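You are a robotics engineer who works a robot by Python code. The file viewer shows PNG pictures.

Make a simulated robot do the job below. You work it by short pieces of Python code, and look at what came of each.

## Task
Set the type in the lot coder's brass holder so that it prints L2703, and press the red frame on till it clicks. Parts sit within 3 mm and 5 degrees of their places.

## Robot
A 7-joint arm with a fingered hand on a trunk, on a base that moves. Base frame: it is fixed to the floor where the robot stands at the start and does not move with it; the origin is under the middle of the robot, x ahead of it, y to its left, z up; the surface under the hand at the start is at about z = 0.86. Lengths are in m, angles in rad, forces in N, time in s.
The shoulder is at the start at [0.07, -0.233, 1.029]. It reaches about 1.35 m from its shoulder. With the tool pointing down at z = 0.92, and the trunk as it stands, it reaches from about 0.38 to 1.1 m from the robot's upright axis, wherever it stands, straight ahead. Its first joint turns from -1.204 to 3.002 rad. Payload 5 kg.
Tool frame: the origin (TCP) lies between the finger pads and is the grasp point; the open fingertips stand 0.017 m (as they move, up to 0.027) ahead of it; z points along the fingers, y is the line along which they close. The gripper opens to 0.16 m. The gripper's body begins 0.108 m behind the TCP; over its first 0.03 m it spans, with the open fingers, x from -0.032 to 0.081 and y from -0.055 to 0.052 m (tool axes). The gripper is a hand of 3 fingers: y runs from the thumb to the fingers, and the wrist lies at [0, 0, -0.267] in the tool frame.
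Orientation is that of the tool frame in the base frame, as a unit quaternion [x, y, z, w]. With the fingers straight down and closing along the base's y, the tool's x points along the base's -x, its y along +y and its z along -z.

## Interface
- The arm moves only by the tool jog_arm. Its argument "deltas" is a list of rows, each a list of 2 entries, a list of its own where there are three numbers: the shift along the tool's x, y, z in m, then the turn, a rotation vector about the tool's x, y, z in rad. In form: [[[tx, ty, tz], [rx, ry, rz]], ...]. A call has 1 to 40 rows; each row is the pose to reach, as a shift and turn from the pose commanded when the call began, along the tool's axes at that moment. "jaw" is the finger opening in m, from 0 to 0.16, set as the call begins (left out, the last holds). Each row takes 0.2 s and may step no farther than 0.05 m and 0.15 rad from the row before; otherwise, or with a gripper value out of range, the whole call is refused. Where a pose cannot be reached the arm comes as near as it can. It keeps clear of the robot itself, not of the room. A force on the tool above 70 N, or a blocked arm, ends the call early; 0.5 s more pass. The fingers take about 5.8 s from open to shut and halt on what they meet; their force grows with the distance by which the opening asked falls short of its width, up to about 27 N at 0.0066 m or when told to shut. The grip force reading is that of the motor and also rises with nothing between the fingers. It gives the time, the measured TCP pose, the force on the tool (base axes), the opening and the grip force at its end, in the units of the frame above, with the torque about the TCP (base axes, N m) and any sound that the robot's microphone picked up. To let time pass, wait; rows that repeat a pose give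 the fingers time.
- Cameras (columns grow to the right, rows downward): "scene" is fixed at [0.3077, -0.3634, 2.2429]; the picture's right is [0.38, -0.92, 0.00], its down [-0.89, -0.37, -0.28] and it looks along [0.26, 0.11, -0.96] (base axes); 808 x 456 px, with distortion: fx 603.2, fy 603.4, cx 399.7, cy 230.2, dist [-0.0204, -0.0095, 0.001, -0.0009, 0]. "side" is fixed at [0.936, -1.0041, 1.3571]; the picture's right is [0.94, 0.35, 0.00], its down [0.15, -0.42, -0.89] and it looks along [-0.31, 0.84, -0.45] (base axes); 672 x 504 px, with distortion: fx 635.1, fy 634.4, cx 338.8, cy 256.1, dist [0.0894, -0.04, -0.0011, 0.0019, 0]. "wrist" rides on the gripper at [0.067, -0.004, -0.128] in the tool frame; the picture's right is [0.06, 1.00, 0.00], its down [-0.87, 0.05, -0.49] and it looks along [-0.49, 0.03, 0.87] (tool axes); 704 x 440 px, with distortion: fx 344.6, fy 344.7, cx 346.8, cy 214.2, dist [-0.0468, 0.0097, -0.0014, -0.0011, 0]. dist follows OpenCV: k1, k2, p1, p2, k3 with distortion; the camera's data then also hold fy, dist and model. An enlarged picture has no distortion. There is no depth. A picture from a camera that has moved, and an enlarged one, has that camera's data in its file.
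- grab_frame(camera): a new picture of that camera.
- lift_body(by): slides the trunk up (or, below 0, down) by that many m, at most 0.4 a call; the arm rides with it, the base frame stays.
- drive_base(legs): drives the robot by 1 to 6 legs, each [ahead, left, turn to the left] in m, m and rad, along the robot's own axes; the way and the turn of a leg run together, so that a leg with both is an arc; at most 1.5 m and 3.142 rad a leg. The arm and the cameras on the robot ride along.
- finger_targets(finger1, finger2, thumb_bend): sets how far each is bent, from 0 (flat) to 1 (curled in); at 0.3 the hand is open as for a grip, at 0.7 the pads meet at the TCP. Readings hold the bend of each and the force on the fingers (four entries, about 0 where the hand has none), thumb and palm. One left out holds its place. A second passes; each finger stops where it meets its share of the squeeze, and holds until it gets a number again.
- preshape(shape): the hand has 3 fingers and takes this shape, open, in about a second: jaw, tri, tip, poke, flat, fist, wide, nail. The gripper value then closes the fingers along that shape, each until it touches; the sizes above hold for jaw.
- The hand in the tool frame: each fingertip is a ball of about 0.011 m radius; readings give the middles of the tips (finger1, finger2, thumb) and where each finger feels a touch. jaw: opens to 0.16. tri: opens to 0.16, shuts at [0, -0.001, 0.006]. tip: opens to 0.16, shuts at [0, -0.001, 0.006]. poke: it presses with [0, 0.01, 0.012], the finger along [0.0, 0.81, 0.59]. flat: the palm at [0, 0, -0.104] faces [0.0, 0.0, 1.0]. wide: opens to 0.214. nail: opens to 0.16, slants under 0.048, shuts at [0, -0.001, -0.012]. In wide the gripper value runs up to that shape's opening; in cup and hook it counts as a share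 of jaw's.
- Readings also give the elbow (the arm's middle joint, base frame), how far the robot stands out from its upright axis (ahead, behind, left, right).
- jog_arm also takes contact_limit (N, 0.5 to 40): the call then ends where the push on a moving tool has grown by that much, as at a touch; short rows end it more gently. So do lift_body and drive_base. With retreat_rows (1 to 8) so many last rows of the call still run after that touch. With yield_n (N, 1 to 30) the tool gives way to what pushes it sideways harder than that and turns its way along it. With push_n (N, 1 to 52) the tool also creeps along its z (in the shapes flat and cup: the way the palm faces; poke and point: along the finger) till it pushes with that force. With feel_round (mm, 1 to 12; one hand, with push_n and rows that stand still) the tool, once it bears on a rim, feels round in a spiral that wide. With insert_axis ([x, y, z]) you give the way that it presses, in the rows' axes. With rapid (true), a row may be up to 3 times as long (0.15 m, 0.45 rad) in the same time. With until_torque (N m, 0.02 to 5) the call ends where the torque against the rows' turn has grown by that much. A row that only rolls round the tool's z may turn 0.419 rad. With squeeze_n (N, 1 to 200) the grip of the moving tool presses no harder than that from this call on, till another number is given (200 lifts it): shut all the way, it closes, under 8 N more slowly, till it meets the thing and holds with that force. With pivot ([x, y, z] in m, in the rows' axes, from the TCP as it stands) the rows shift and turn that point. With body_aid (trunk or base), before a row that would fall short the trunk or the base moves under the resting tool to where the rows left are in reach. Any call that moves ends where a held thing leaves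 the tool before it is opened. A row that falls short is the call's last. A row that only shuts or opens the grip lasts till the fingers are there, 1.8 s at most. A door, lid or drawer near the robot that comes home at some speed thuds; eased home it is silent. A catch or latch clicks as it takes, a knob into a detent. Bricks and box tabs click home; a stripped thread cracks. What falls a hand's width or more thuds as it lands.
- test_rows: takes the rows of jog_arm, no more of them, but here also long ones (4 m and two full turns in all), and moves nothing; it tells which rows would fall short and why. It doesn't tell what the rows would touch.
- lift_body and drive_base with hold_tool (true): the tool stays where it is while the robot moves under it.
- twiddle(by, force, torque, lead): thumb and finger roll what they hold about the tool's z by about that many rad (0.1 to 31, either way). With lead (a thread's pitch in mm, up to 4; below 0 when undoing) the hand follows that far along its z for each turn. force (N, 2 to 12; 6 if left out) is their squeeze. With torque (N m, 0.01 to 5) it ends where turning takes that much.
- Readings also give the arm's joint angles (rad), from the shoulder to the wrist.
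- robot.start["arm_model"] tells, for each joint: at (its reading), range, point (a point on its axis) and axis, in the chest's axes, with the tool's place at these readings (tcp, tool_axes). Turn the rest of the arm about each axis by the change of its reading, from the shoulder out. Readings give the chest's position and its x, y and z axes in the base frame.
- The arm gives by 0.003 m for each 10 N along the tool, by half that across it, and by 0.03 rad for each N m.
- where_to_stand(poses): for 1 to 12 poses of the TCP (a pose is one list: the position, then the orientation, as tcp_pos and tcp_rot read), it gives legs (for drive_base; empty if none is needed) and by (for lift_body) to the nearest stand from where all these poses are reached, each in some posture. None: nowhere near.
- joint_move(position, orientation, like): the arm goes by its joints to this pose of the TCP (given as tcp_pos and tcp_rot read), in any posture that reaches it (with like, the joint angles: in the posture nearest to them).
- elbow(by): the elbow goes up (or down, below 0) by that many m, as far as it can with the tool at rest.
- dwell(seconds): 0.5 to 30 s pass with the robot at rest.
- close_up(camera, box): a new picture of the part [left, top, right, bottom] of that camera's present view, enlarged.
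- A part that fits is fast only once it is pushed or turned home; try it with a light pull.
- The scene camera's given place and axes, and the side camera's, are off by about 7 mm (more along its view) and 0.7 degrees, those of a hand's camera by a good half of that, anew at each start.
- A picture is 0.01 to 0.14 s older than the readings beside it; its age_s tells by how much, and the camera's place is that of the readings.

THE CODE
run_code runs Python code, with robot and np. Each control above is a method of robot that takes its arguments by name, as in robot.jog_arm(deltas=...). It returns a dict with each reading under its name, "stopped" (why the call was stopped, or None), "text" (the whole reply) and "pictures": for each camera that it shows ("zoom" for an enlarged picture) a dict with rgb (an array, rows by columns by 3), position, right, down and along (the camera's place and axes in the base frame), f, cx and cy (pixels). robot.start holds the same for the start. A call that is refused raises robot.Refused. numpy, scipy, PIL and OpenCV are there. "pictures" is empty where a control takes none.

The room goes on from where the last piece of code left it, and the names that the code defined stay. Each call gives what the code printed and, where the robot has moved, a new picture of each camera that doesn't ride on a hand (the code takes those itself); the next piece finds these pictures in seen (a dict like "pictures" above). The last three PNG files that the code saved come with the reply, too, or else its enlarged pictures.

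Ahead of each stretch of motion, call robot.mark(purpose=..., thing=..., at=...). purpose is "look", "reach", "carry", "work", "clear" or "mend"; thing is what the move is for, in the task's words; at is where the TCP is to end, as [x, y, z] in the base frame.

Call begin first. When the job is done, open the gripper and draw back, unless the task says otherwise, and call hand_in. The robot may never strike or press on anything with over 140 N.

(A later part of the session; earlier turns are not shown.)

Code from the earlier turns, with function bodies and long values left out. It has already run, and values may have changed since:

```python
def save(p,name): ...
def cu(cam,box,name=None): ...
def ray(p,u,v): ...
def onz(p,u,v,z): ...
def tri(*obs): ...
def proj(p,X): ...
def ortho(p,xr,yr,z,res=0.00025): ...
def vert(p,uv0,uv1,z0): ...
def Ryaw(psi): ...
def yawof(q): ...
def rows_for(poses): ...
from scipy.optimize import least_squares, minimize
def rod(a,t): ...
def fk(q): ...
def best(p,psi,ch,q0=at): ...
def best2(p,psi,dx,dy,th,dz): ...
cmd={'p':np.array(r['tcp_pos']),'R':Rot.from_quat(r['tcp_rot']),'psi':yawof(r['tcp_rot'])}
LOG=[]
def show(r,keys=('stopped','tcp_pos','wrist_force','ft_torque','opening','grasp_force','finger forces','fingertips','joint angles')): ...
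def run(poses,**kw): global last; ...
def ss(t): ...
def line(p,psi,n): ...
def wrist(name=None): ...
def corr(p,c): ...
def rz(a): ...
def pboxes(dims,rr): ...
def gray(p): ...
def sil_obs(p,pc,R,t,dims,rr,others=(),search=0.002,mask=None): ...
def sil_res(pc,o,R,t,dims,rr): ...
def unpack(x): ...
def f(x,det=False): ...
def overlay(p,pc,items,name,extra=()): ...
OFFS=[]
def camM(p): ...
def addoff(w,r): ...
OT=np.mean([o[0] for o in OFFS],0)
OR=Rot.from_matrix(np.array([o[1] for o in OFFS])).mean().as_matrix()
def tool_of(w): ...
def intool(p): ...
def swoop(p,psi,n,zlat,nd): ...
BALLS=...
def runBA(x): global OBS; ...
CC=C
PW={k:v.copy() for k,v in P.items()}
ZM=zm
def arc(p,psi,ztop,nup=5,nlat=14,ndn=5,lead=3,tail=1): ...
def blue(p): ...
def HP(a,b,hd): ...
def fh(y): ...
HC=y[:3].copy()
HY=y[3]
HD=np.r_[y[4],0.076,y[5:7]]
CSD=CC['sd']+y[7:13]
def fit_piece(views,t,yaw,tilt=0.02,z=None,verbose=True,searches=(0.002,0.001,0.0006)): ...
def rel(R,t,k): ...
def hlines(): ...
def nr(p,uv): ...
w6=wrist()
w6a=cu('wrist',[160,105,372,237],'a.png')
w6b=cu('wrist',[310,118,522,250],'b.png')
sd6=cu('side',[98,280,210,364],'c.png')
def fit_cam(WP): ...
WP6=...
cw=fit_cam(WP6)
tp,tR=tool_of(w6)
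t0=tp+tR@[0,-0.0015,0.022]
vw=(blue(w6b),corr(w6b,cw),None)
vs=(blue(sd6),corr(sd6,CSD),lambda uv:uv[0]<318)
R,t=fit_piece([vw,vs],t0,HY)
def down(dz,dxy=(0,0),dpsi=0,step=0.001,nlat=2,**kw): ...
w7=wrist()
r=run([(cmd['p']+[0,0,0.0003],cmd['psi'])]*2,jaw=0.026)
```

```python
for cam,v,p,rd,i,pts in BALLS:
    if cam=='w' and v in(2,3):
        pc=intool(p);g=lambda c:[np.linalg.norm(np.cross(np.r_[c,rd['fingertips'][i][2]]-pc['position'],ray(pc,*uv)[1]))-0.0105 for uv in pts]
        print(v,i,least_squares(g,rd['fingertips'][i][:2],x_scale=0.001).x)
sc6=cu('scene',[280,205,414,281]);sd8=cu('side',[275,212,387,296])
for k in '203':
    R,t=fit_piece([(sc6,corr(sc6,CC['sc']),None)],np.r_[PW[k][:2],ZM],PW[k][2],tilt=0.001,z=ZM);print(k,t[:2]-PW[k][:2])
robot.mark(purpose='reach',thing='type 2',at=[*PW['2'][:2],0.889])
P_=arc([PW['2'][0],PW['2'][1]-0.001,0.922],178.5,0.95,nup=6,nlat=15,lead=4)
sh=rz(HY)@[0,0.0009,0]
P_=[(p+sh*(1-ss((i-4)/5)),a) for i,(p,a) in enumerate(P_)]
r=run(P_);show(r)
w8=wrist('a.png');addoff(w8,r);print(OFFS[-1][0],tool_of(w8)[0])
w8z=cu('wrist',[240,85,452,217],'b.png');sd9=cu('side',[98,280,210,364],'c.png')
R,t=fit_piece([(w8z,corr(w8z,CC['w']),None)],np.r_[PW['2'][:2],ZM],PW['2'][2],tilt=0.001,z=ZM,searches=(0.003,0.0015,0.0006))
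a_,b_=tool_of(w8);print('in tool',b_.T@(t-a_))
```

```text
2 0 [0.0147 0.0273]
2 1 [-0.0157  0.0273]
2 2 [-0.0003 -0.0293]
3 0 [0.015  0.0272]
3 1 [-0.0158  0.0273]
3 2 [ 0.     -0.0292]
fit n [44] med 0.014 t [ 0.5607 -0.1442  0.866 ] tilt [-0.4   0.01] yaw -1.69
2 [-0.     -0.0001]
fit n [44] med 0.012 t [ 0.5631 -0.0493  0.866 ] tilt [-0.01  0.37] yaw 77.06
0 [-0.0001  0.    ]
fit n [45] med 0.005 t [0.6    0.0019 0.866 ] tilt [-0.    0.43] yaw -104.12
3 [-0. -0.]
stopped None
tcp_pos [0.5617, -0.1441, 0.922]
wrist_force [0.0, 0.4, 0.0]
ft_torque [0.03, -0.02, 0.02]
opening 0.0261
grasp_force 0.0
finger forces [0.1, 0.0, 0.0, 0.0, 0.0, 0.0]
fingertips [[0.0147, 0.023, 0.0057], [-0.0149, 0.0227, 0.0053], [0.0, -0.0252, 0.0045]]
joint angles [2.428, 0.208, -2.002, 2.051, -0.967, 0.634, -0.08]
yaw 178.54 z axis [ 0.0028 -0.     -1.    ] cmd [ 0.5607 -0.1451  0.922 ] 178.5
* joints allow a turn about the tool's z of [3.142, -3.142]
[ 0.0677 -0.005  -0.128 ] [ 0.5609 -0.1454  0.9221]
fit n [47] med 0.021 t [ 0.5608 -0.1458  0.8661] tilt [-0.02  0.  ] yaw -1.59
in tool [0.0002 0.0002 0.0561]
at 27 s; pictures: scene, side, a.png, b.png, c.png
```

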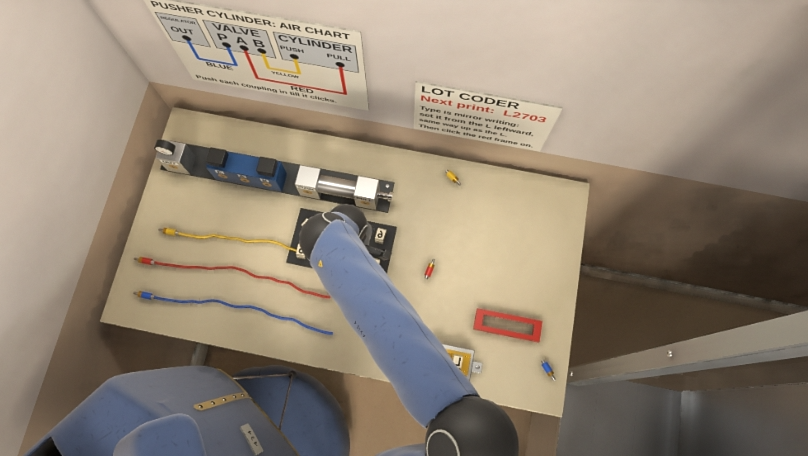

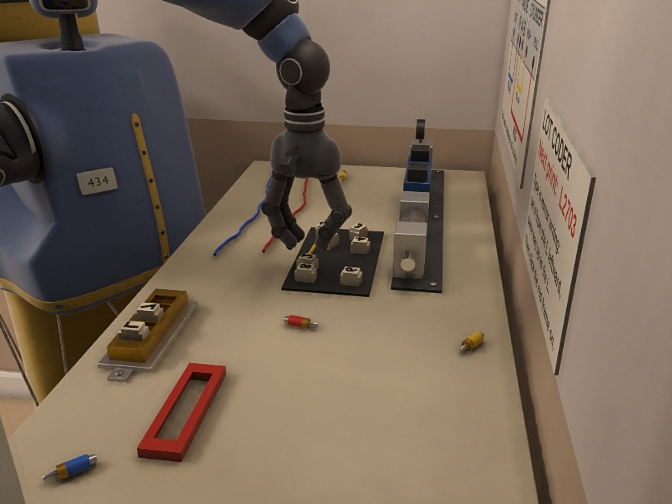

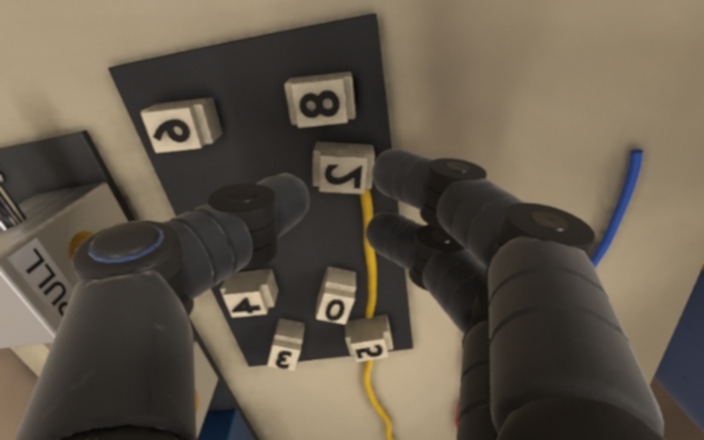

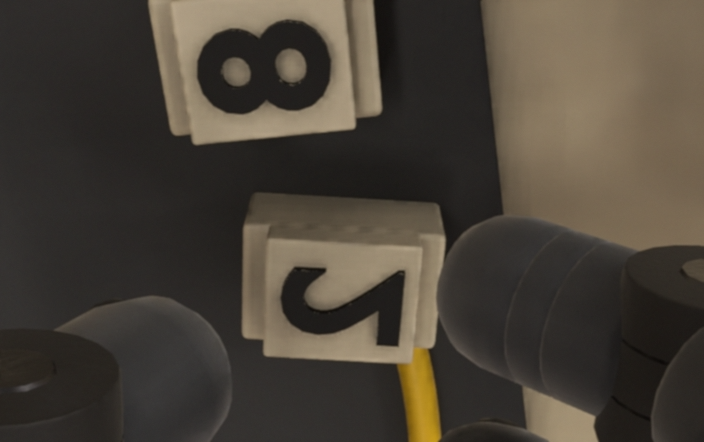

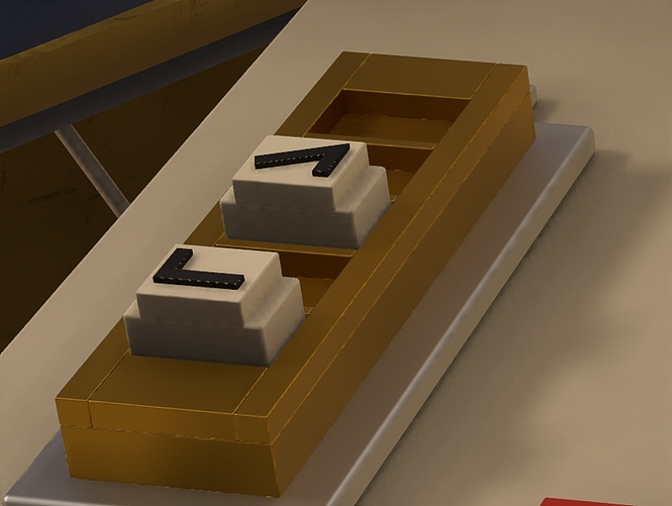

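```python
r=run(line(cmd['p']+cmd['R'].apply([0.0005,0.0008,0.032]),178.4,7),jaw=0.044);show(r)
w9=wrist();addoff(w9,r);print(OFFS[-1][0],tool_of(w9)[0])
w9z=cu('wrist',[230,120,470,270],'b.png');sd10=cu('side',[250,215,362,299],'c.png')
R,t=fit_piece([(w9z,corr(w9z,CC['w']),None)],np.r_[PW['2'][:2],ZM],PW['2'][2],tilt=0.001,z=ZM,searches=(0.003,0.0015,0.0006))
a_,b_=tool_of(w9);print('in tool',b_.T@(t-a_))
```

```text
stopped None
tcp_pos [0.5592, -0.1428, 0.8901]
wrist_force [0.8, 0.0, -0.3]
ft_torque [0.02, -0.01, -0.03]
opening 0.0438
grasp_force 0.0
finger forces [0.0, 0.0, 0.0, 0.0, 0.0, 0.0]
fingertips [[0.0148, 0.0325, 0.0067], [-0.0154, 0.0311, 0.0051], [0.0003, -0.0343, 0.005]]
joint angles [2.386, 0.201, -2.011, 2.073, -0.958, 0.576, -0.061]
yaw 178.54 z axis [ 0.0014  0.0014 -1.    ] cmd [ 0.5599 -0.1456  0.89  ] 178.4
* joints allow a turn about the tool's z of [3.142, -3.142]
[ 0.0687 -0.0059 -0.128 ] [ 0.5598 -0.1448  0.8903]
fit n [49] med 0.034 t [ 0.5618 -0.1448  0.8661] tilt [-0.02  0.  ] yaw -1.54
in tool [-0.0001 -0.002   0.0243]
at 29 s; pictures: scene, side, b.png, c.png
```

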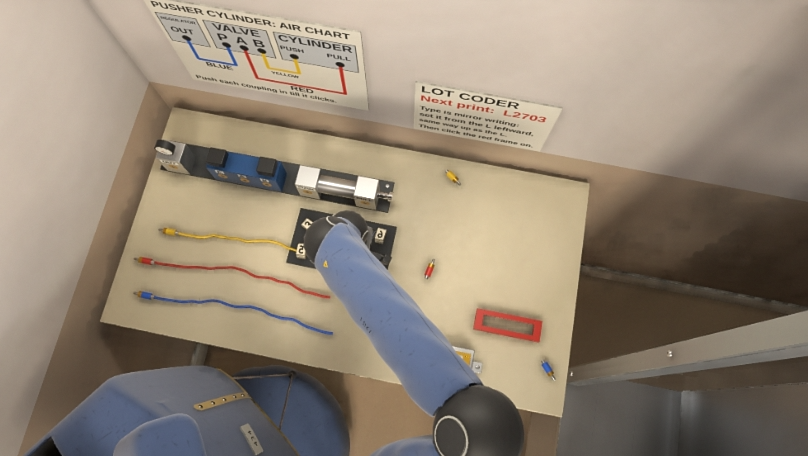

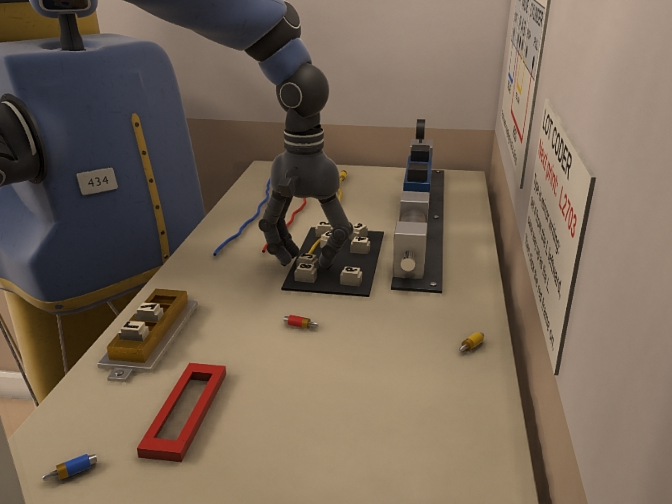

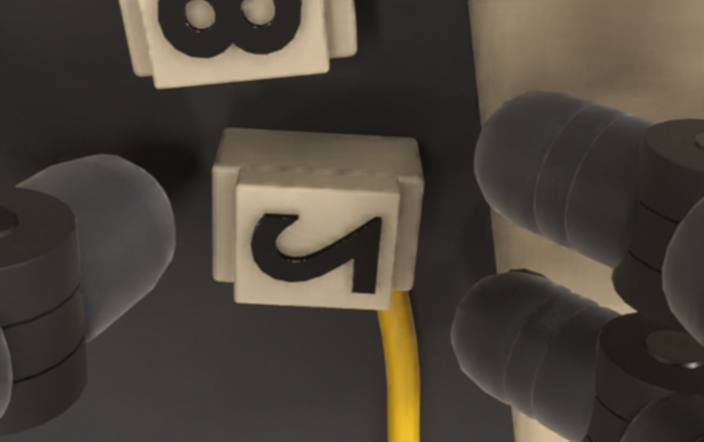

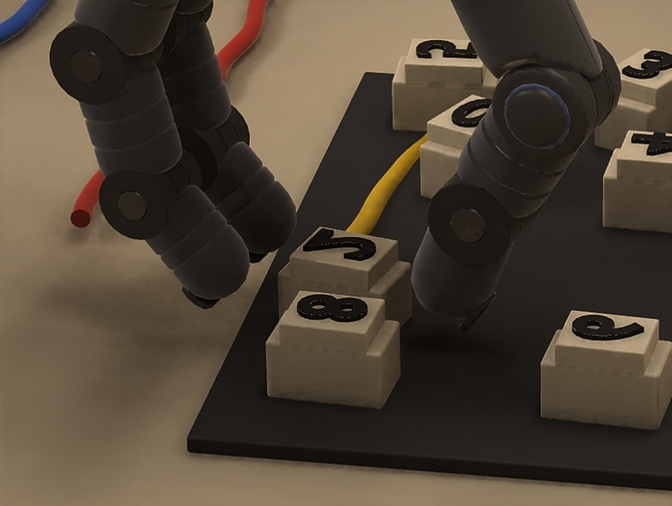

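```python
p=cmd['p']+cmd['R'].apply([0.0001,-0.0012,0.0])
r=run([(p,cmd['psi'])]*5,jaw=0.0,squeeze_n=8);show(r)
w10=wrist();addoff(w10,r)
w10z=cu('wrist',[230,120,470,270],'b.png');sd11=cu('side',[250,215,362,299],'c.png')
R,t=fit_piece([(w10z,corr(w10z,CC['w']),None)],np.r_[PW['2'][:2],ZM],PW['2'][2],tilt=0.03,z=ZM,searches=(0.003,0.0015,0.0006))
a_,b_=tool_of(w10);TIN=b_.T@(t-a_);RIN=b_.T@R;print('in tool',TIN,RIN)
```

```text
stopped None
tcp_pos [0.5597, -0.1434, 0.8909]
wrist_force [-0.4, -0.1, -0.1]
ft_torque [0.02, -0.03, -0.02]
opening 0.026
grasp_force 5.5
finger forces [3.2, 2.1, 0.0, 0.1, 5.0, 0.1]
fingertips [[0.0154, 0.025, 0.0057], [-0.0146, 0.0243, 0.006], [0.0, -0.0228, 0.0053]]
joint angles [2.386, 0.201, -2.011, 2.07, -0.958, 0.576, -0.063]
yaw 178.54 z axis [ 0.0014  0.0014 -1.    ] cmd [ 0.5611 -0.1457  0.89  ] 178.4
* mean force [0.0, 0.27, 0.08]
* touch [[0.0113, 0.0178, 0.0095], [-0.0076, 0.0187, 0.0094], [0.0, -0.0138, 0.0079]]
* joints allow a turn about the tool's z of [3.142, -3.142]
fit n [38] med 0.015 t [ 0.5595 -0.1435  0.8661] tilt [-1.24 -0.57] yaw 0.01
in tool [0.0008 0.0004 0.0246] [[-0.0258 -0.9995 -0.0209]
 [-0.9996  0.0256  0.0097]
 [-0.0091  0.0211 -0.9997]]
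at 30 s; pictures: scene, side, b.png, c.png
```

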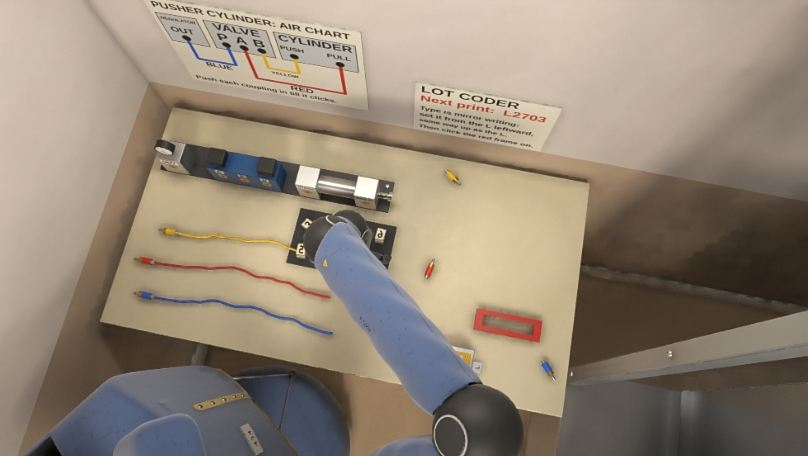

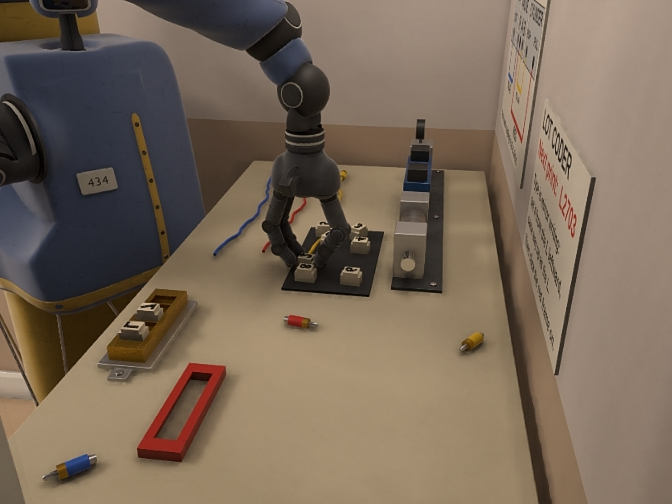

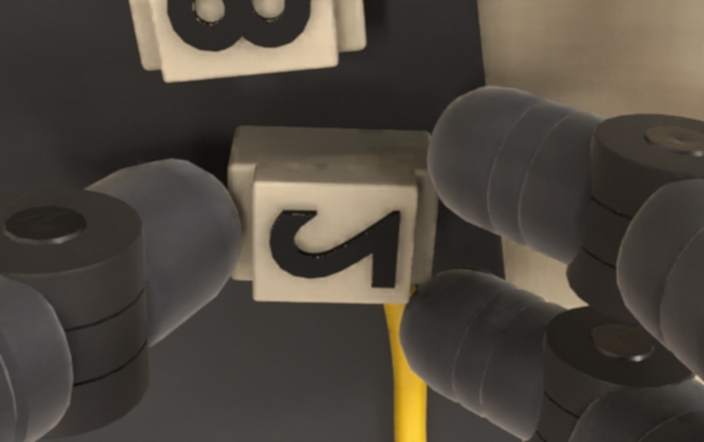

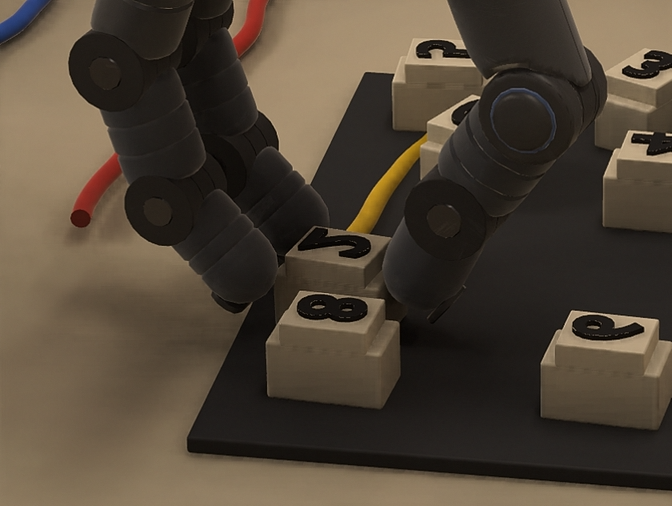

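```python
def pocket(k): return HC+rz(HY)@[0,0.024*(k-2),0]
robot.mark(purpose='carry',thing='type 2',at=[*pocket(1)[:2],0.91])
r=run(line(cmd['p']+[0,0,0.008],cmd['psi'],3));show(r)
w11=wrist();addoff(w11,r)
w11z=cu('wrist',[230,120,470,270],'b.png');sd11=cu('side',[250,215,362,299],'c.png')
a_,b_=tool_of(w11);t0=a_+b_@TIN
R,t=fit_piece([(w11z,corr(w11z,CC['w']),None)],t0,0.0,tilt=0.03,z=t0[2],searches=(0.003,0.0015,0.0006))
print('in tool',b_.T@(t-a_),b_.T@R)
```

```text
stopped None
tcp_pos [0.5601, -0.1439, 0.8988]
wrist_force [-0.5, -1.0, 0.1]
ft_torque [-0.02, -0.02, 0.01]
opening 0.0252
grasp_force 6.5
finger forces [3.7, 2.1, 0.0, 0.0, 5.4, 0.1]
fingertips [[0.0154, 0.025, 0.0057], [-0.0156, 0.0234, 0.0057], [0.0, -0.0228, 0.0053]]
joint angles [2.393, 0.202, -2.005, 2.066, -0.965, 0.588, -0.068]
yaw 178.54 z axis [ 0.0028 -0.     -1.    ] cmd [ 0.5611 -0.1457  0.898 ] 178.4
* touch [[0.012, 0.0184, 0.0088], [-0.0087, 0.0175, 0.0098], [-0.0004, -0.014, 0.0081]]
* joints allow a turn about the tool's z of [3.142, -3.142]
fit n [38] med 0.005 t [ 0.559  -0.1454  0.8742] tilt [-2.62 -1.78] yaw 0.4
in tool [0.0014 0.0003 0.0246] [[-0.0327 -0.9985 -0.0444]
 [-0.9991  0.0314  0.0298]
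 [-0.0284  0.0454 -0.9986]]
at 31 s; pictures: scene, side, b.png, c.png
```

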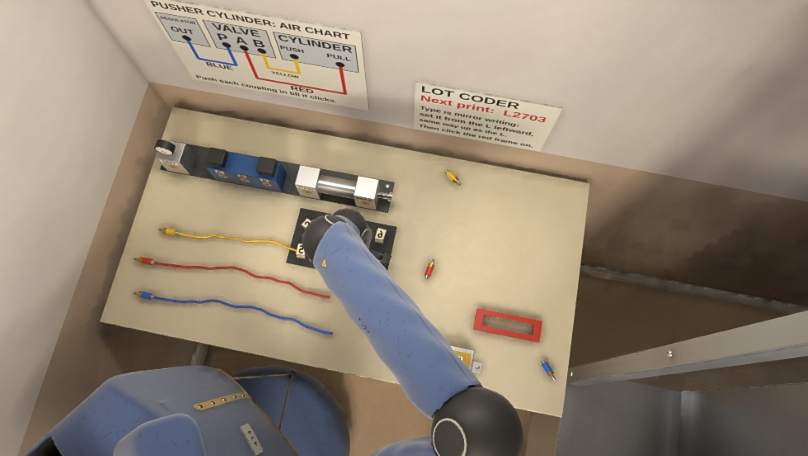

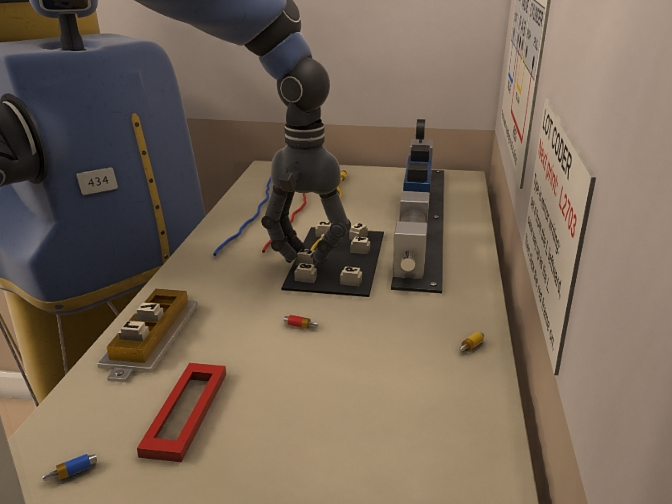

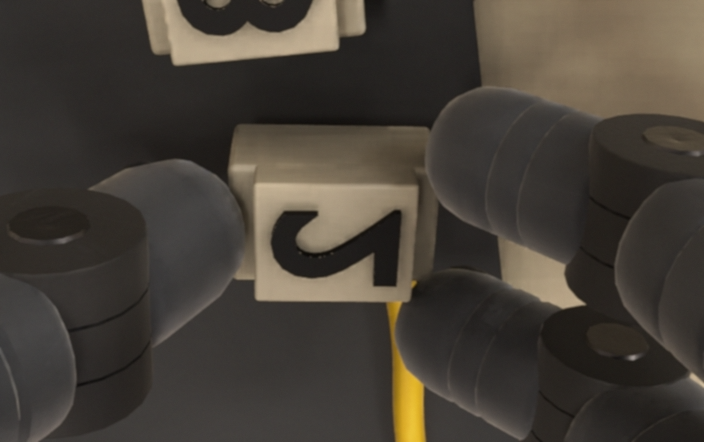

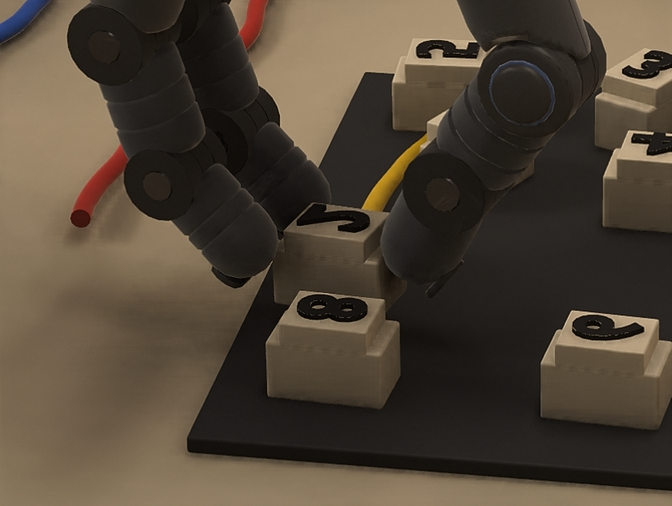

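```python
import time
time.sleep(3)
w12z=cu('wrist',[230,120,470,270],'b.png')
R,t=fit_piece([(w12z,corr(w12z,CC['w']),None)],t0,0.0,tilt=0.03,z=t0[2],searches=(0.003,0.0015,0.0006))
a_,b_=tool_of(w12z);print('in tool',b_.T@(t-a_),b_.T@R)
save(np.clip(128+3*(w12z['rgb'].astype(int)-w11z['rgb']),0,255).astype(np.uint8),'c.png')
```

```text
fit n [37] med 0.005 t [ 0.559  -0.1454  0.8742] tilt [-2.64 -1.54] yaw 0.51
in tool [0.0015 0.0003 0.0246] [[-0.0346 -0.9984 -0.0448]
 [-0.9991  0.0334  0.0256]
 [-0.0241  0.0457 -0.9987]]
at 31 s; pictures: b.png, c.png
```

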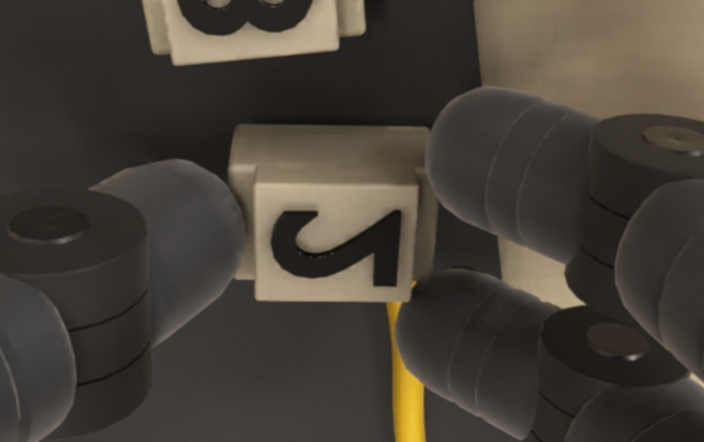

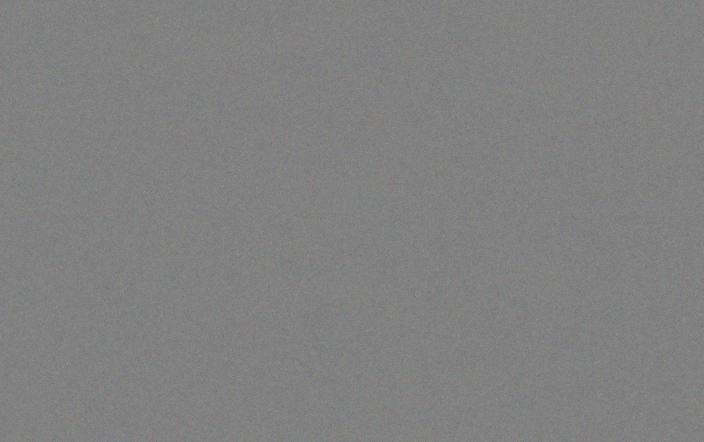

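```python
r=robot.dwell(seconds=1.5);show(r)
w12z=cu('wrist',[230,120,470,270],'b.png')
R,t=fit_piece([(w12z,corr(w12z,CC['w']),None)],t0,0.0,tilt=0.03,z=t0[2],searches=(0.003,0.0015,0.0006))
a_,b_=tool_of(w12z);print('in tool',b_.T@(t-a_),b_.T@R)
save(np.clip(128+3*(w12z['rgb'].astype(int)-w11z['rgb']),0,255).astype(np.uint8),'c.png')
```

```text
stopped None
tcp_pos [0.56, -0.1439, 0.8993]
wrist_force [-0.1, 0.3, 2.2]
ft_torque [-0.02, 0.01, -0.03]
opening 0.0188
grasp_force 7.5
finger forces [2.8, 0.0, 0.0, 0.0, 2.2, 0.0]
fingertips [[0.015, 0.0198, 0.0056], [-0.0141, 0.0162, 0.0034], [-0.0003, -0.0165, 0.0028]]
joint angles [2.395, 0.202, -2.005, 2.066, -0.965, 0.59, -0.068]
yaw 178.54 z axis [ 0.0028 -0.     -1.    ] cmd [ 0.5611 -0.1457  0.898 ] 178.4
* mean force [-0.05, -0.11, 0.82]
* touch [[0.0104, 0.0153, 0.0159], None, [0.0024, -0.0098, 0.011]]
fit n [25] med 0.001 t [ 0.5612 -0.1446  0.8742] tilt [5.85 0.21] yaw 16.67
in tool [ 0.0007 -0.0021  0.0251] [[-0.3097 -0.9453  0.1027]
 [-0.9505  0.3106 -0.0075]
 [-0.0248 -0.0999 -0.9947]]
at 33 s; pictures: scene, side, b.png, c.png
```

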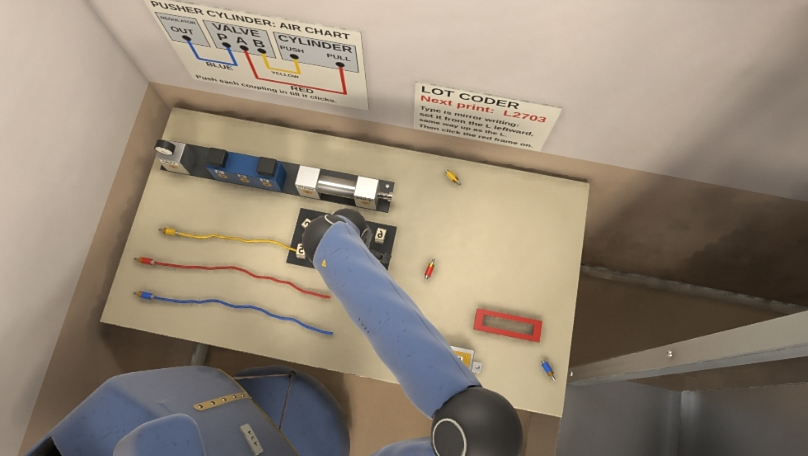

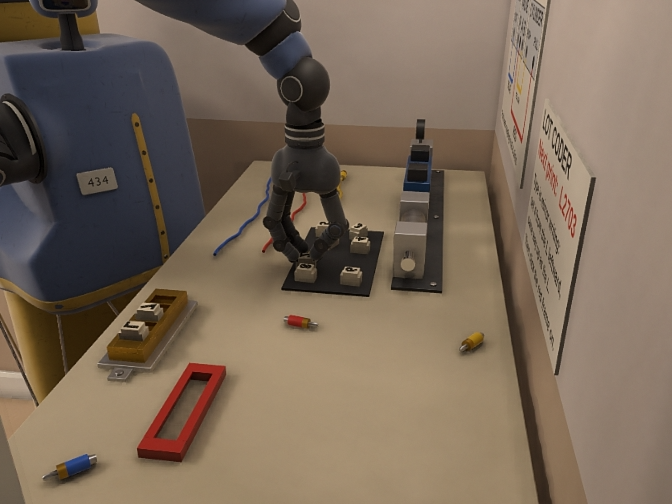

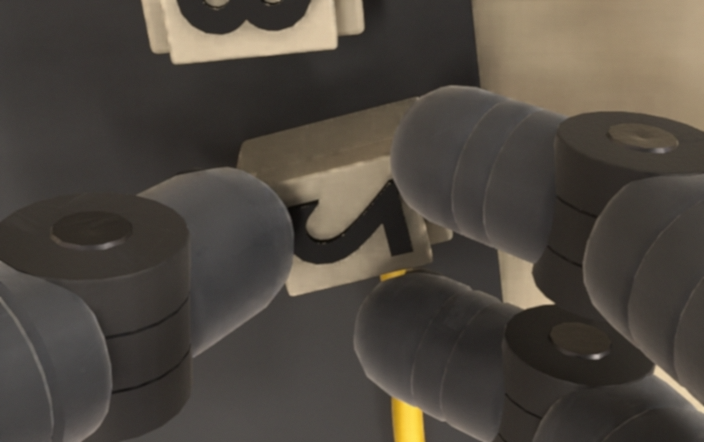

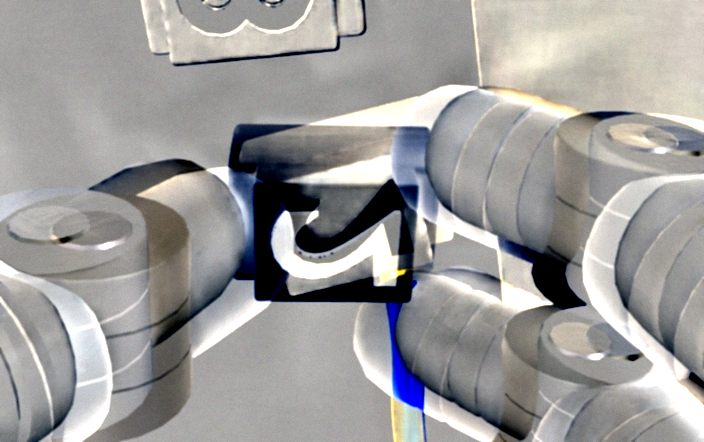

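```python
robot.mark(purpose='mend',thing='type 2',at=[0.561,-0.142,0.887])
r=run([(cmd['p'],cmd['psi'])],jaw=0.042);show(r);print(r['bend'])
w13=wrist();addoff(w13,r)
w13z=cu('wrist',[230,110,470,260],'b.png');sd11=cu('side',[250,215,362,299],'c.png')
R,t=fit_piece([(w13z,corr(w13z,CC['w']),None)],np.r_[0.558,-0.146,ZM],0.3,tilt=0.001,z=ZM,searches=(0.004,0.003,0.0015,0.0006))
a_,b_=tool_of(w13);print('in tool',b_.T@(t-a_))
overlay(w13z,corr(w13z,CC['w']),[(R,t)],'b.png')
print([(l[1]['opening'],l[1]['bend']) for l in LOG])
```

```text
stopped None
tcp_pos [0.5601, -0.1438, 0.8987]
wrist_force [1.6, 0.2, -0.3]
ft_torque [0.03, 0.0, -0.02]
opening 0.0414
grasp_force 0.2
finger forces [0.1, 0.0, 0.0, 0.1, 0.1, 0.0]
fingertips [[0.015, 0.0317, 0.0074], [-0.0152, 0.0311, 0.0064], [-0.0002, -0.0332, 0.005]]
joint angles [2.393, 0.202, -2.005, 2.066, -0.965, 0.588, -0.068]
yaw 178.54 z axis [ 0.0028 -0.     -1.    ] cmd [ 0.5611 -0.1457  0.898 ] 178.4
* mean force [-0.14, 0.01, 0.87]
* joints allow a turn about the tool's z of [3.142, -3.142]
[0.59, 0.6, 0.6]
fit n [47] med 0.046 t [ 0.5566 -0.1433  0.8663] tilt [-0.02  0.  ] yaw 17.02
in tool [-0.0004  0.0028  0.0324]
[(0.0363, [0.61, 0.61, 0.61]), (0.0363, [0.61, 0.61, 0.61]), (0.0163, [0.66, 0.66, 0.66]), (0.0169, [0.66, 0.66, 0.66]), (0.0169, [0.66, 0.66, 0.66]), (0.0169, [0.66, 0.66, 0.66]), (0.0263, [0.64, 0.64, 0.63]), (0.0261, [0.64, 0.64, 0.64]), (0.0438, [0.59, 0.59, 0.59]), (0.026, [0.63, 0.64, 0.64]), (0.0252, [0.63, 0.64, 0.64]), (0.0414, [0.59, 0.6, 0.6])]
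at 34 s; pictures: scene, side, c.png, b.png
```

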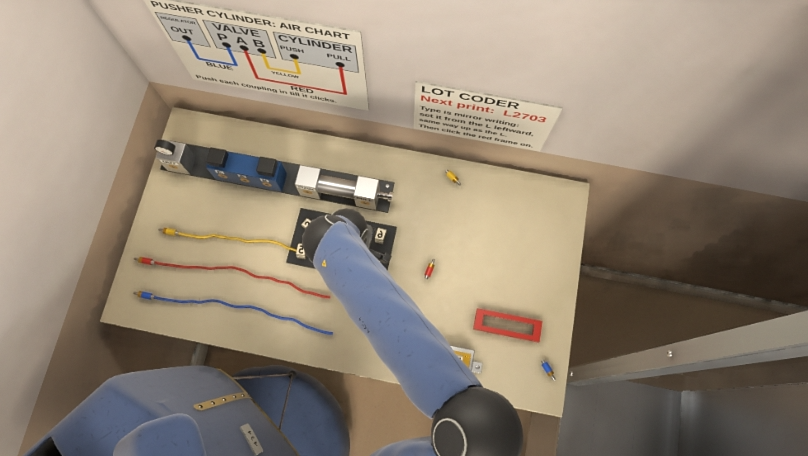

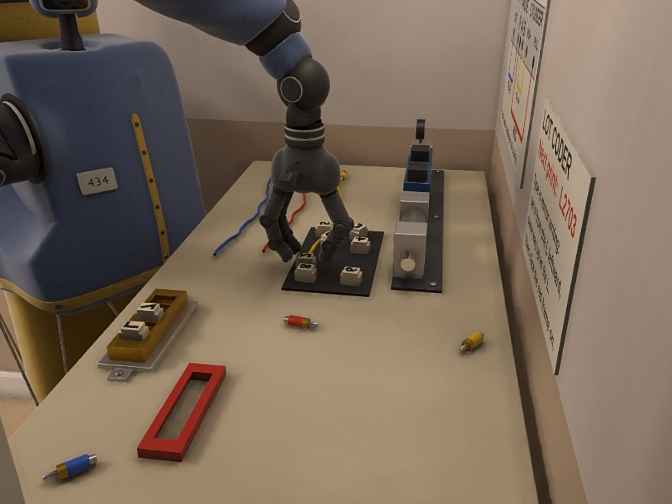

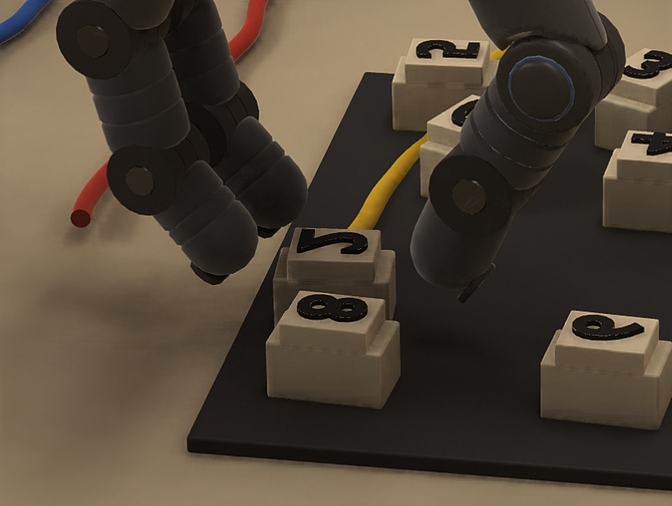

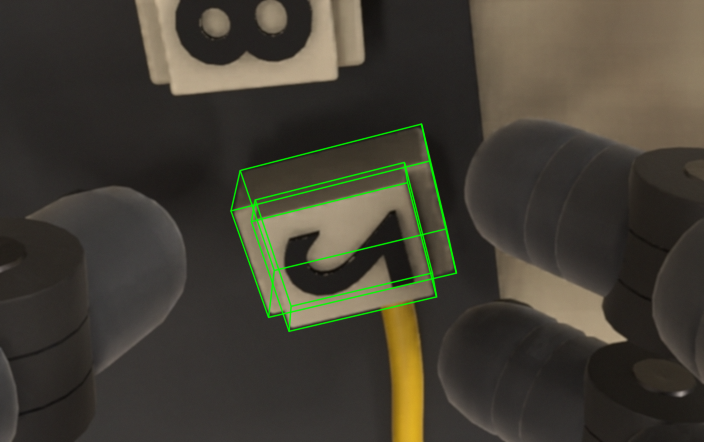

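```python
PIN=np.array([0.0073,-0.0011,0.0213])
def grasp_cmd(w,t,axis_deg,pin=PIN,off=17.6):
    a_,b_=tool_of(w);ynow=np.degrees(np.arctan2(b_[1,1],b_[0,1]));d=(axis_deg-off-ynow+180)%360-180
    tgt=t-rz(np.radians(d))@b_@pin
    return cmd['p']+tgt-a_,cmd['psi']+d
p,a=grasp_cmd(w13,t,197.0);print(p,a)
r=run(swoop(p,a,3,p[2]+0.005,2));show(r)
w14z=cu('wrist',[230,105,470,255],'a.png')
R,t=fit_piece([(w14z,corr(w14z,CC['w']),None)],t,np.radians(17),tilt=0.001,z=ZM,searches=(0.003,0.0015,0.0006))
a_,b_=tool_of(w14z);e=b_.T@(t-a_)-PIN;print('in tool',b_.T@(t-a_))
if np.abs(e).max()<0.0016:
    r=robot.finger_targets(finger1=0.7,thumb_bend=0.7,finger2=0.54);show(r);print(r['bend'])
    w15z=cu('wrist',[230,105,470,255],'b.png');sd11=cu('side',[250,215,362,299],'c.png')
    R,t=fit_piece([(w15z,corr(w15z,CC['w']),None)],t,np.radians(17),tilt=0.03,z=ZM,searches=(0.003,0.0015,0.0006))
    a_,b_=tool_of(w15z);TIN=b_.T@(t-a_);RIN=b_.T@R;print('in tool',TIN,RIN)
```

```text
[ 0.5574 -0.138   0.8868] 179.24305798023795
stopped None
tcp_pos [0.5569, -0.1364, 0.8878]
wrist_force [-0.3, 0.6, 0.2]
ft_torque [-0.02, 0.0, -0.02]
opening 0.0413
grasp_force 0.1
finger forces [0.0, 0.0, 0.0, 0.0, 0.0, 0.0]
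fingertips [[0.0146, 0.0318, 0.0066], [-0.0152, 0.0311, 0.0064], [-0.0002, -0.0332, 0.005]]
joint angles [2.388, 0.192, -2.009, 2.077, -0.948, 0.574, -0.054]
yaw 178.95 z axis [ 0.  0. -1.] cmd [ 0.5574 -0.138   0.8868] 179.24
* joints allow a turn about the tool's z of [3.142, -3.142]
fit n [47] med 0.077 t [ 0.5589 -0.1432  0.8655] tilt [ 0.02 -0.01] yaw 16.6
in tool [ 0.0072 -0.0014  0.0215]
stopped None
tcp_pos [0.557, -0.1353, 0.8887]
wrist_force [1.8, -0.4, 0.1]
ft_torque [0.01, 0.0, 0.0]
opening 0.0359
grasp_force 3.1
finger forces [2.7, 0.0, 0.0, 0.0, 3.5, 0.0]
fingertips [[0.0143, 0.0267, 0.0095], [-0.016, 0.0417, 0.0061], [-0.0002, -0.0227, 0.0072]]
joint angles [2.388, 0.192, -2.007, 2.077, -0.948, 0.574, -0.052]
yaw 178.95 z axis [ 0.0028 -0.     -1.    ] cmd [ 0.5574 -0.138   0.8868] 179.24
* mean force [-0.12, -0.05, 0.15]
* touch [[0.0126, 0.0169, 0.0084], None, [0.0028, -0.0131, 0.0067]]
[0.62, 0.54, 0.66]
fit n [31] med 0.003 t [ 0.5602 -0.141   0.866 ] tilt [-1.49 -2.94] yaw 17.75
in tool [ 0.0051 -0.0042  0.0238] [[-0.3223 -0.9463 -0.0251]
 [-0.9457  0.3208  0.0517]
 [-0.0409  0.0404 -0.9983]]
at 36 s; pictures: scene, side, a.png, b.png, c.png
```

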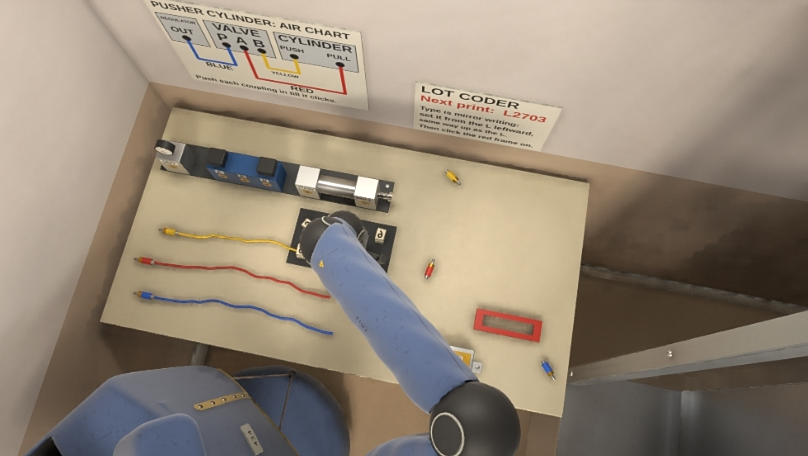

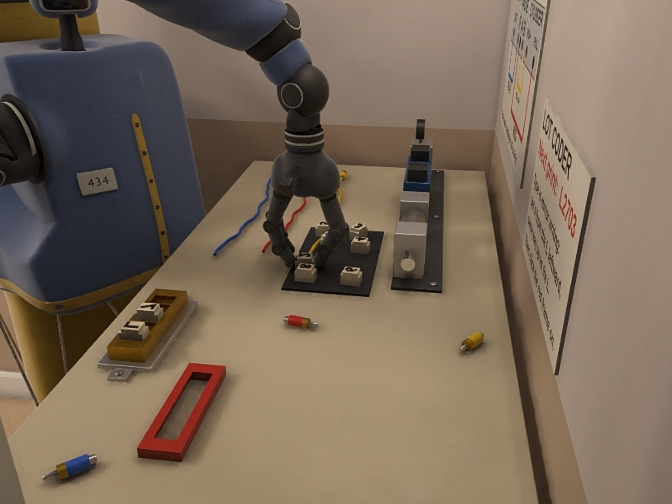

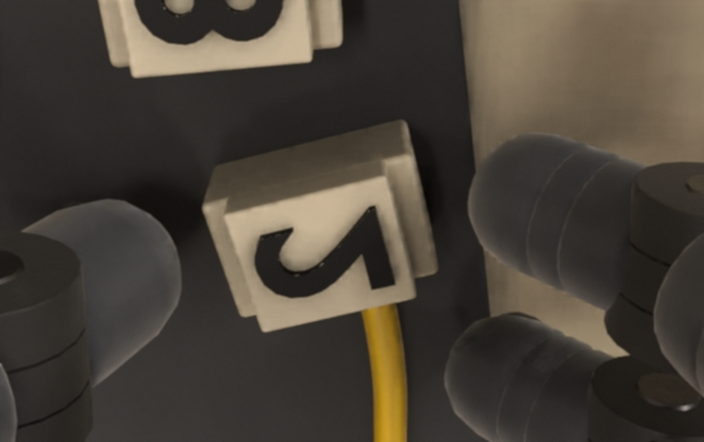

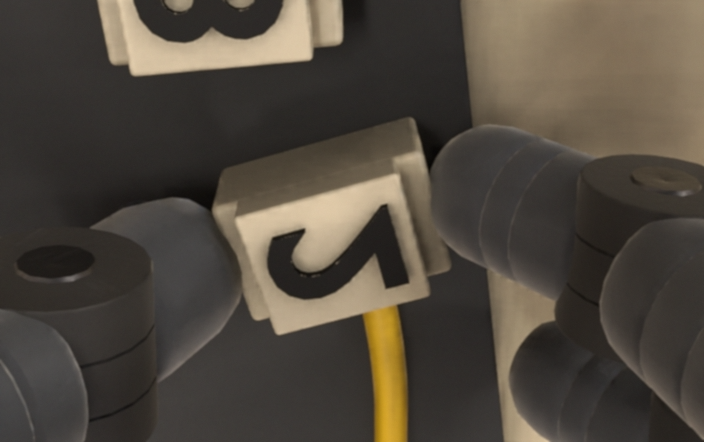

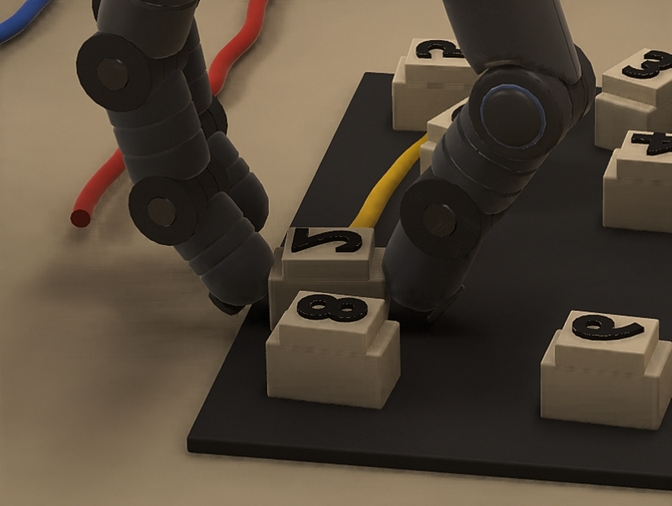

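```python
def atcmd(p):
    """the wrist picture with the camera placed by the commanded tool pose (free of reading noise)"""
    q=dict(p);Rm=cmd['R'].as_matrix();q['position']=cmd['p']+Rm@OT;q['right'],q['down'],q['along']=(Rm@OR).T;return q
t0=cmd['p']+cmd['R'].apply([0.0075,0.0005,0.0215])
pc=corr(atcmd(w15z),CC['w'])
R,t=fit_piece([(w15z,pc,None)],t0,np.radians(17),tilt=0.03,z=t0[2],searches=(0.002,0.001,0.0006))
TIN=cmd['R'].inv().apply(t-cmd['p']);RIN=cmd['R'].as_matrix().T@R;print(TIN)
def place_pose(k,h,up_deg_now,psi_near):
    psi=cmd['psi']+np.degrees(HY)-up_deg_now;psi+=360*round((psi_near-psi)/360)
    return pocket(k)+[0,0,h]-Ryaw(psi).apply(TIN)-ERRH,psi
ERRH=np.array([0.0008,0.0012,0.0008])
p,a=place_pose(1,0.022,np.degrees(np.arctan2(R[1,0],R[0,0])),175);print(p,a)
robot.mark(purpose='carry',thing='type 2',at=(p-[0,0,0.024]).tolist())
r=run(arc(p,a,0.938,nup=6,nlat=12,ndn=4,lead=4,tail=0));show(r)
w16=wrist('a.png');addoff(w16,r);print(tool_of(w16)[0]-cmd['p'])
w16z=cu('wrist',[210,85,490,260],'b.png');sd12=cu('side',[90,275,210,365],'c.png')
```

```text
fit n [37] med 0.01 t [ 0.5571 -0.1452  0.8653] tilt [-0.11 -0.5 ] yaw 18.7
[0.0073 0.0002 0.0216]
[ 0.4381 -0.4126  0.9316] 172.449425793246
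stopped None
tcp_pos [0.4355, -0.4126, 0.9324]
wrist_force [0.8, -0.1, 0.1]
ft_torque [0.01, 0.0, 0.01]
opening 0.0349
grasp_force 5.3
finger forces [5.6, 0.0, 0.1, 0.0, 5.4, 0.0]
fingertips [[0.015, 0.0289, 0.0087], [-0.016, 0.0417, 0.0061], [0.0005, -0.0198, 0.0061]]
joint angles [2.555, 0.719, -2.182, 2.265, -1.197, 0.599, -0.393]
yaw 172.46 z axis [ 0.0017  0.0041 -1.    ] cmd [ 0.4381 -0.4126  0.9316] 172.45
* touch [[0.0123, 0.0213, 0.0093], None, [0.0029, -0.0101, 0.0066]]
* joints allow a turn about the tool's z of [3.316, -2.618]
[-0.0011  0.0005 -0.0004]
at 40 s; pictures: scene, side, a.png, b.png, c.png
```

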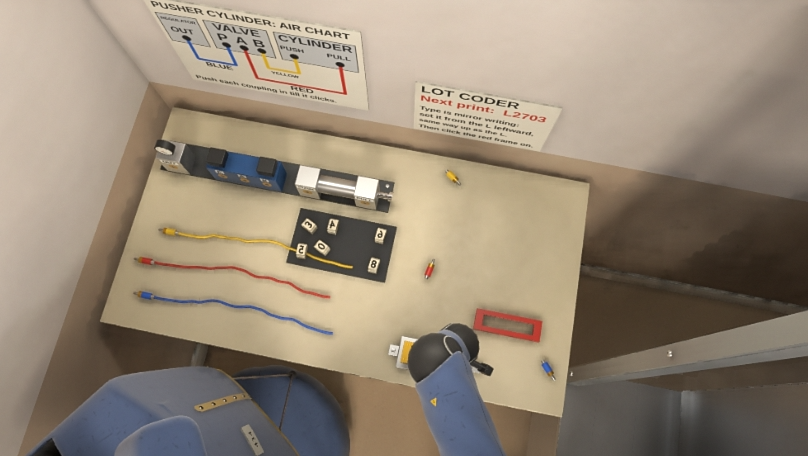

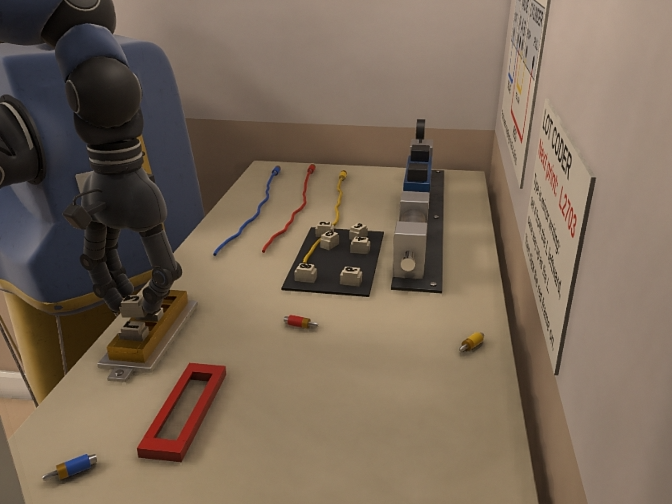

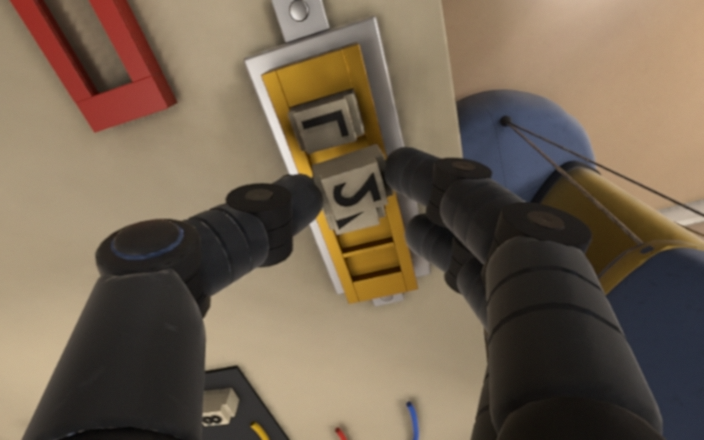

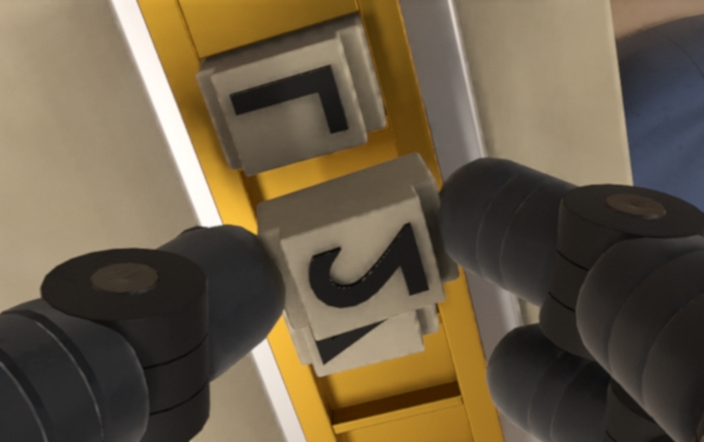

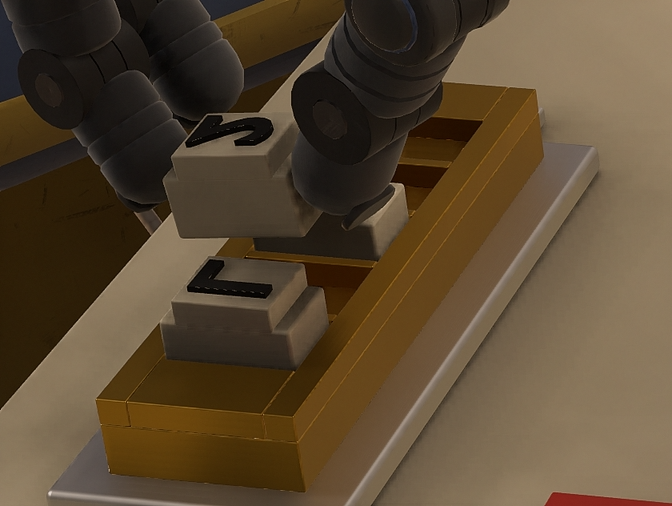

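```python
w16a=cu('wrist',[215,35,415,160],'a.png');w16b=cu('wrist',[265,185,465,310],'b.png');sd12=cu('side',[85,278,197,362],'c.png');w16c=cu('wrist',[265,132,441,242])
```

```text
at 40 s; pictures: a.png, b.png, c.png
```

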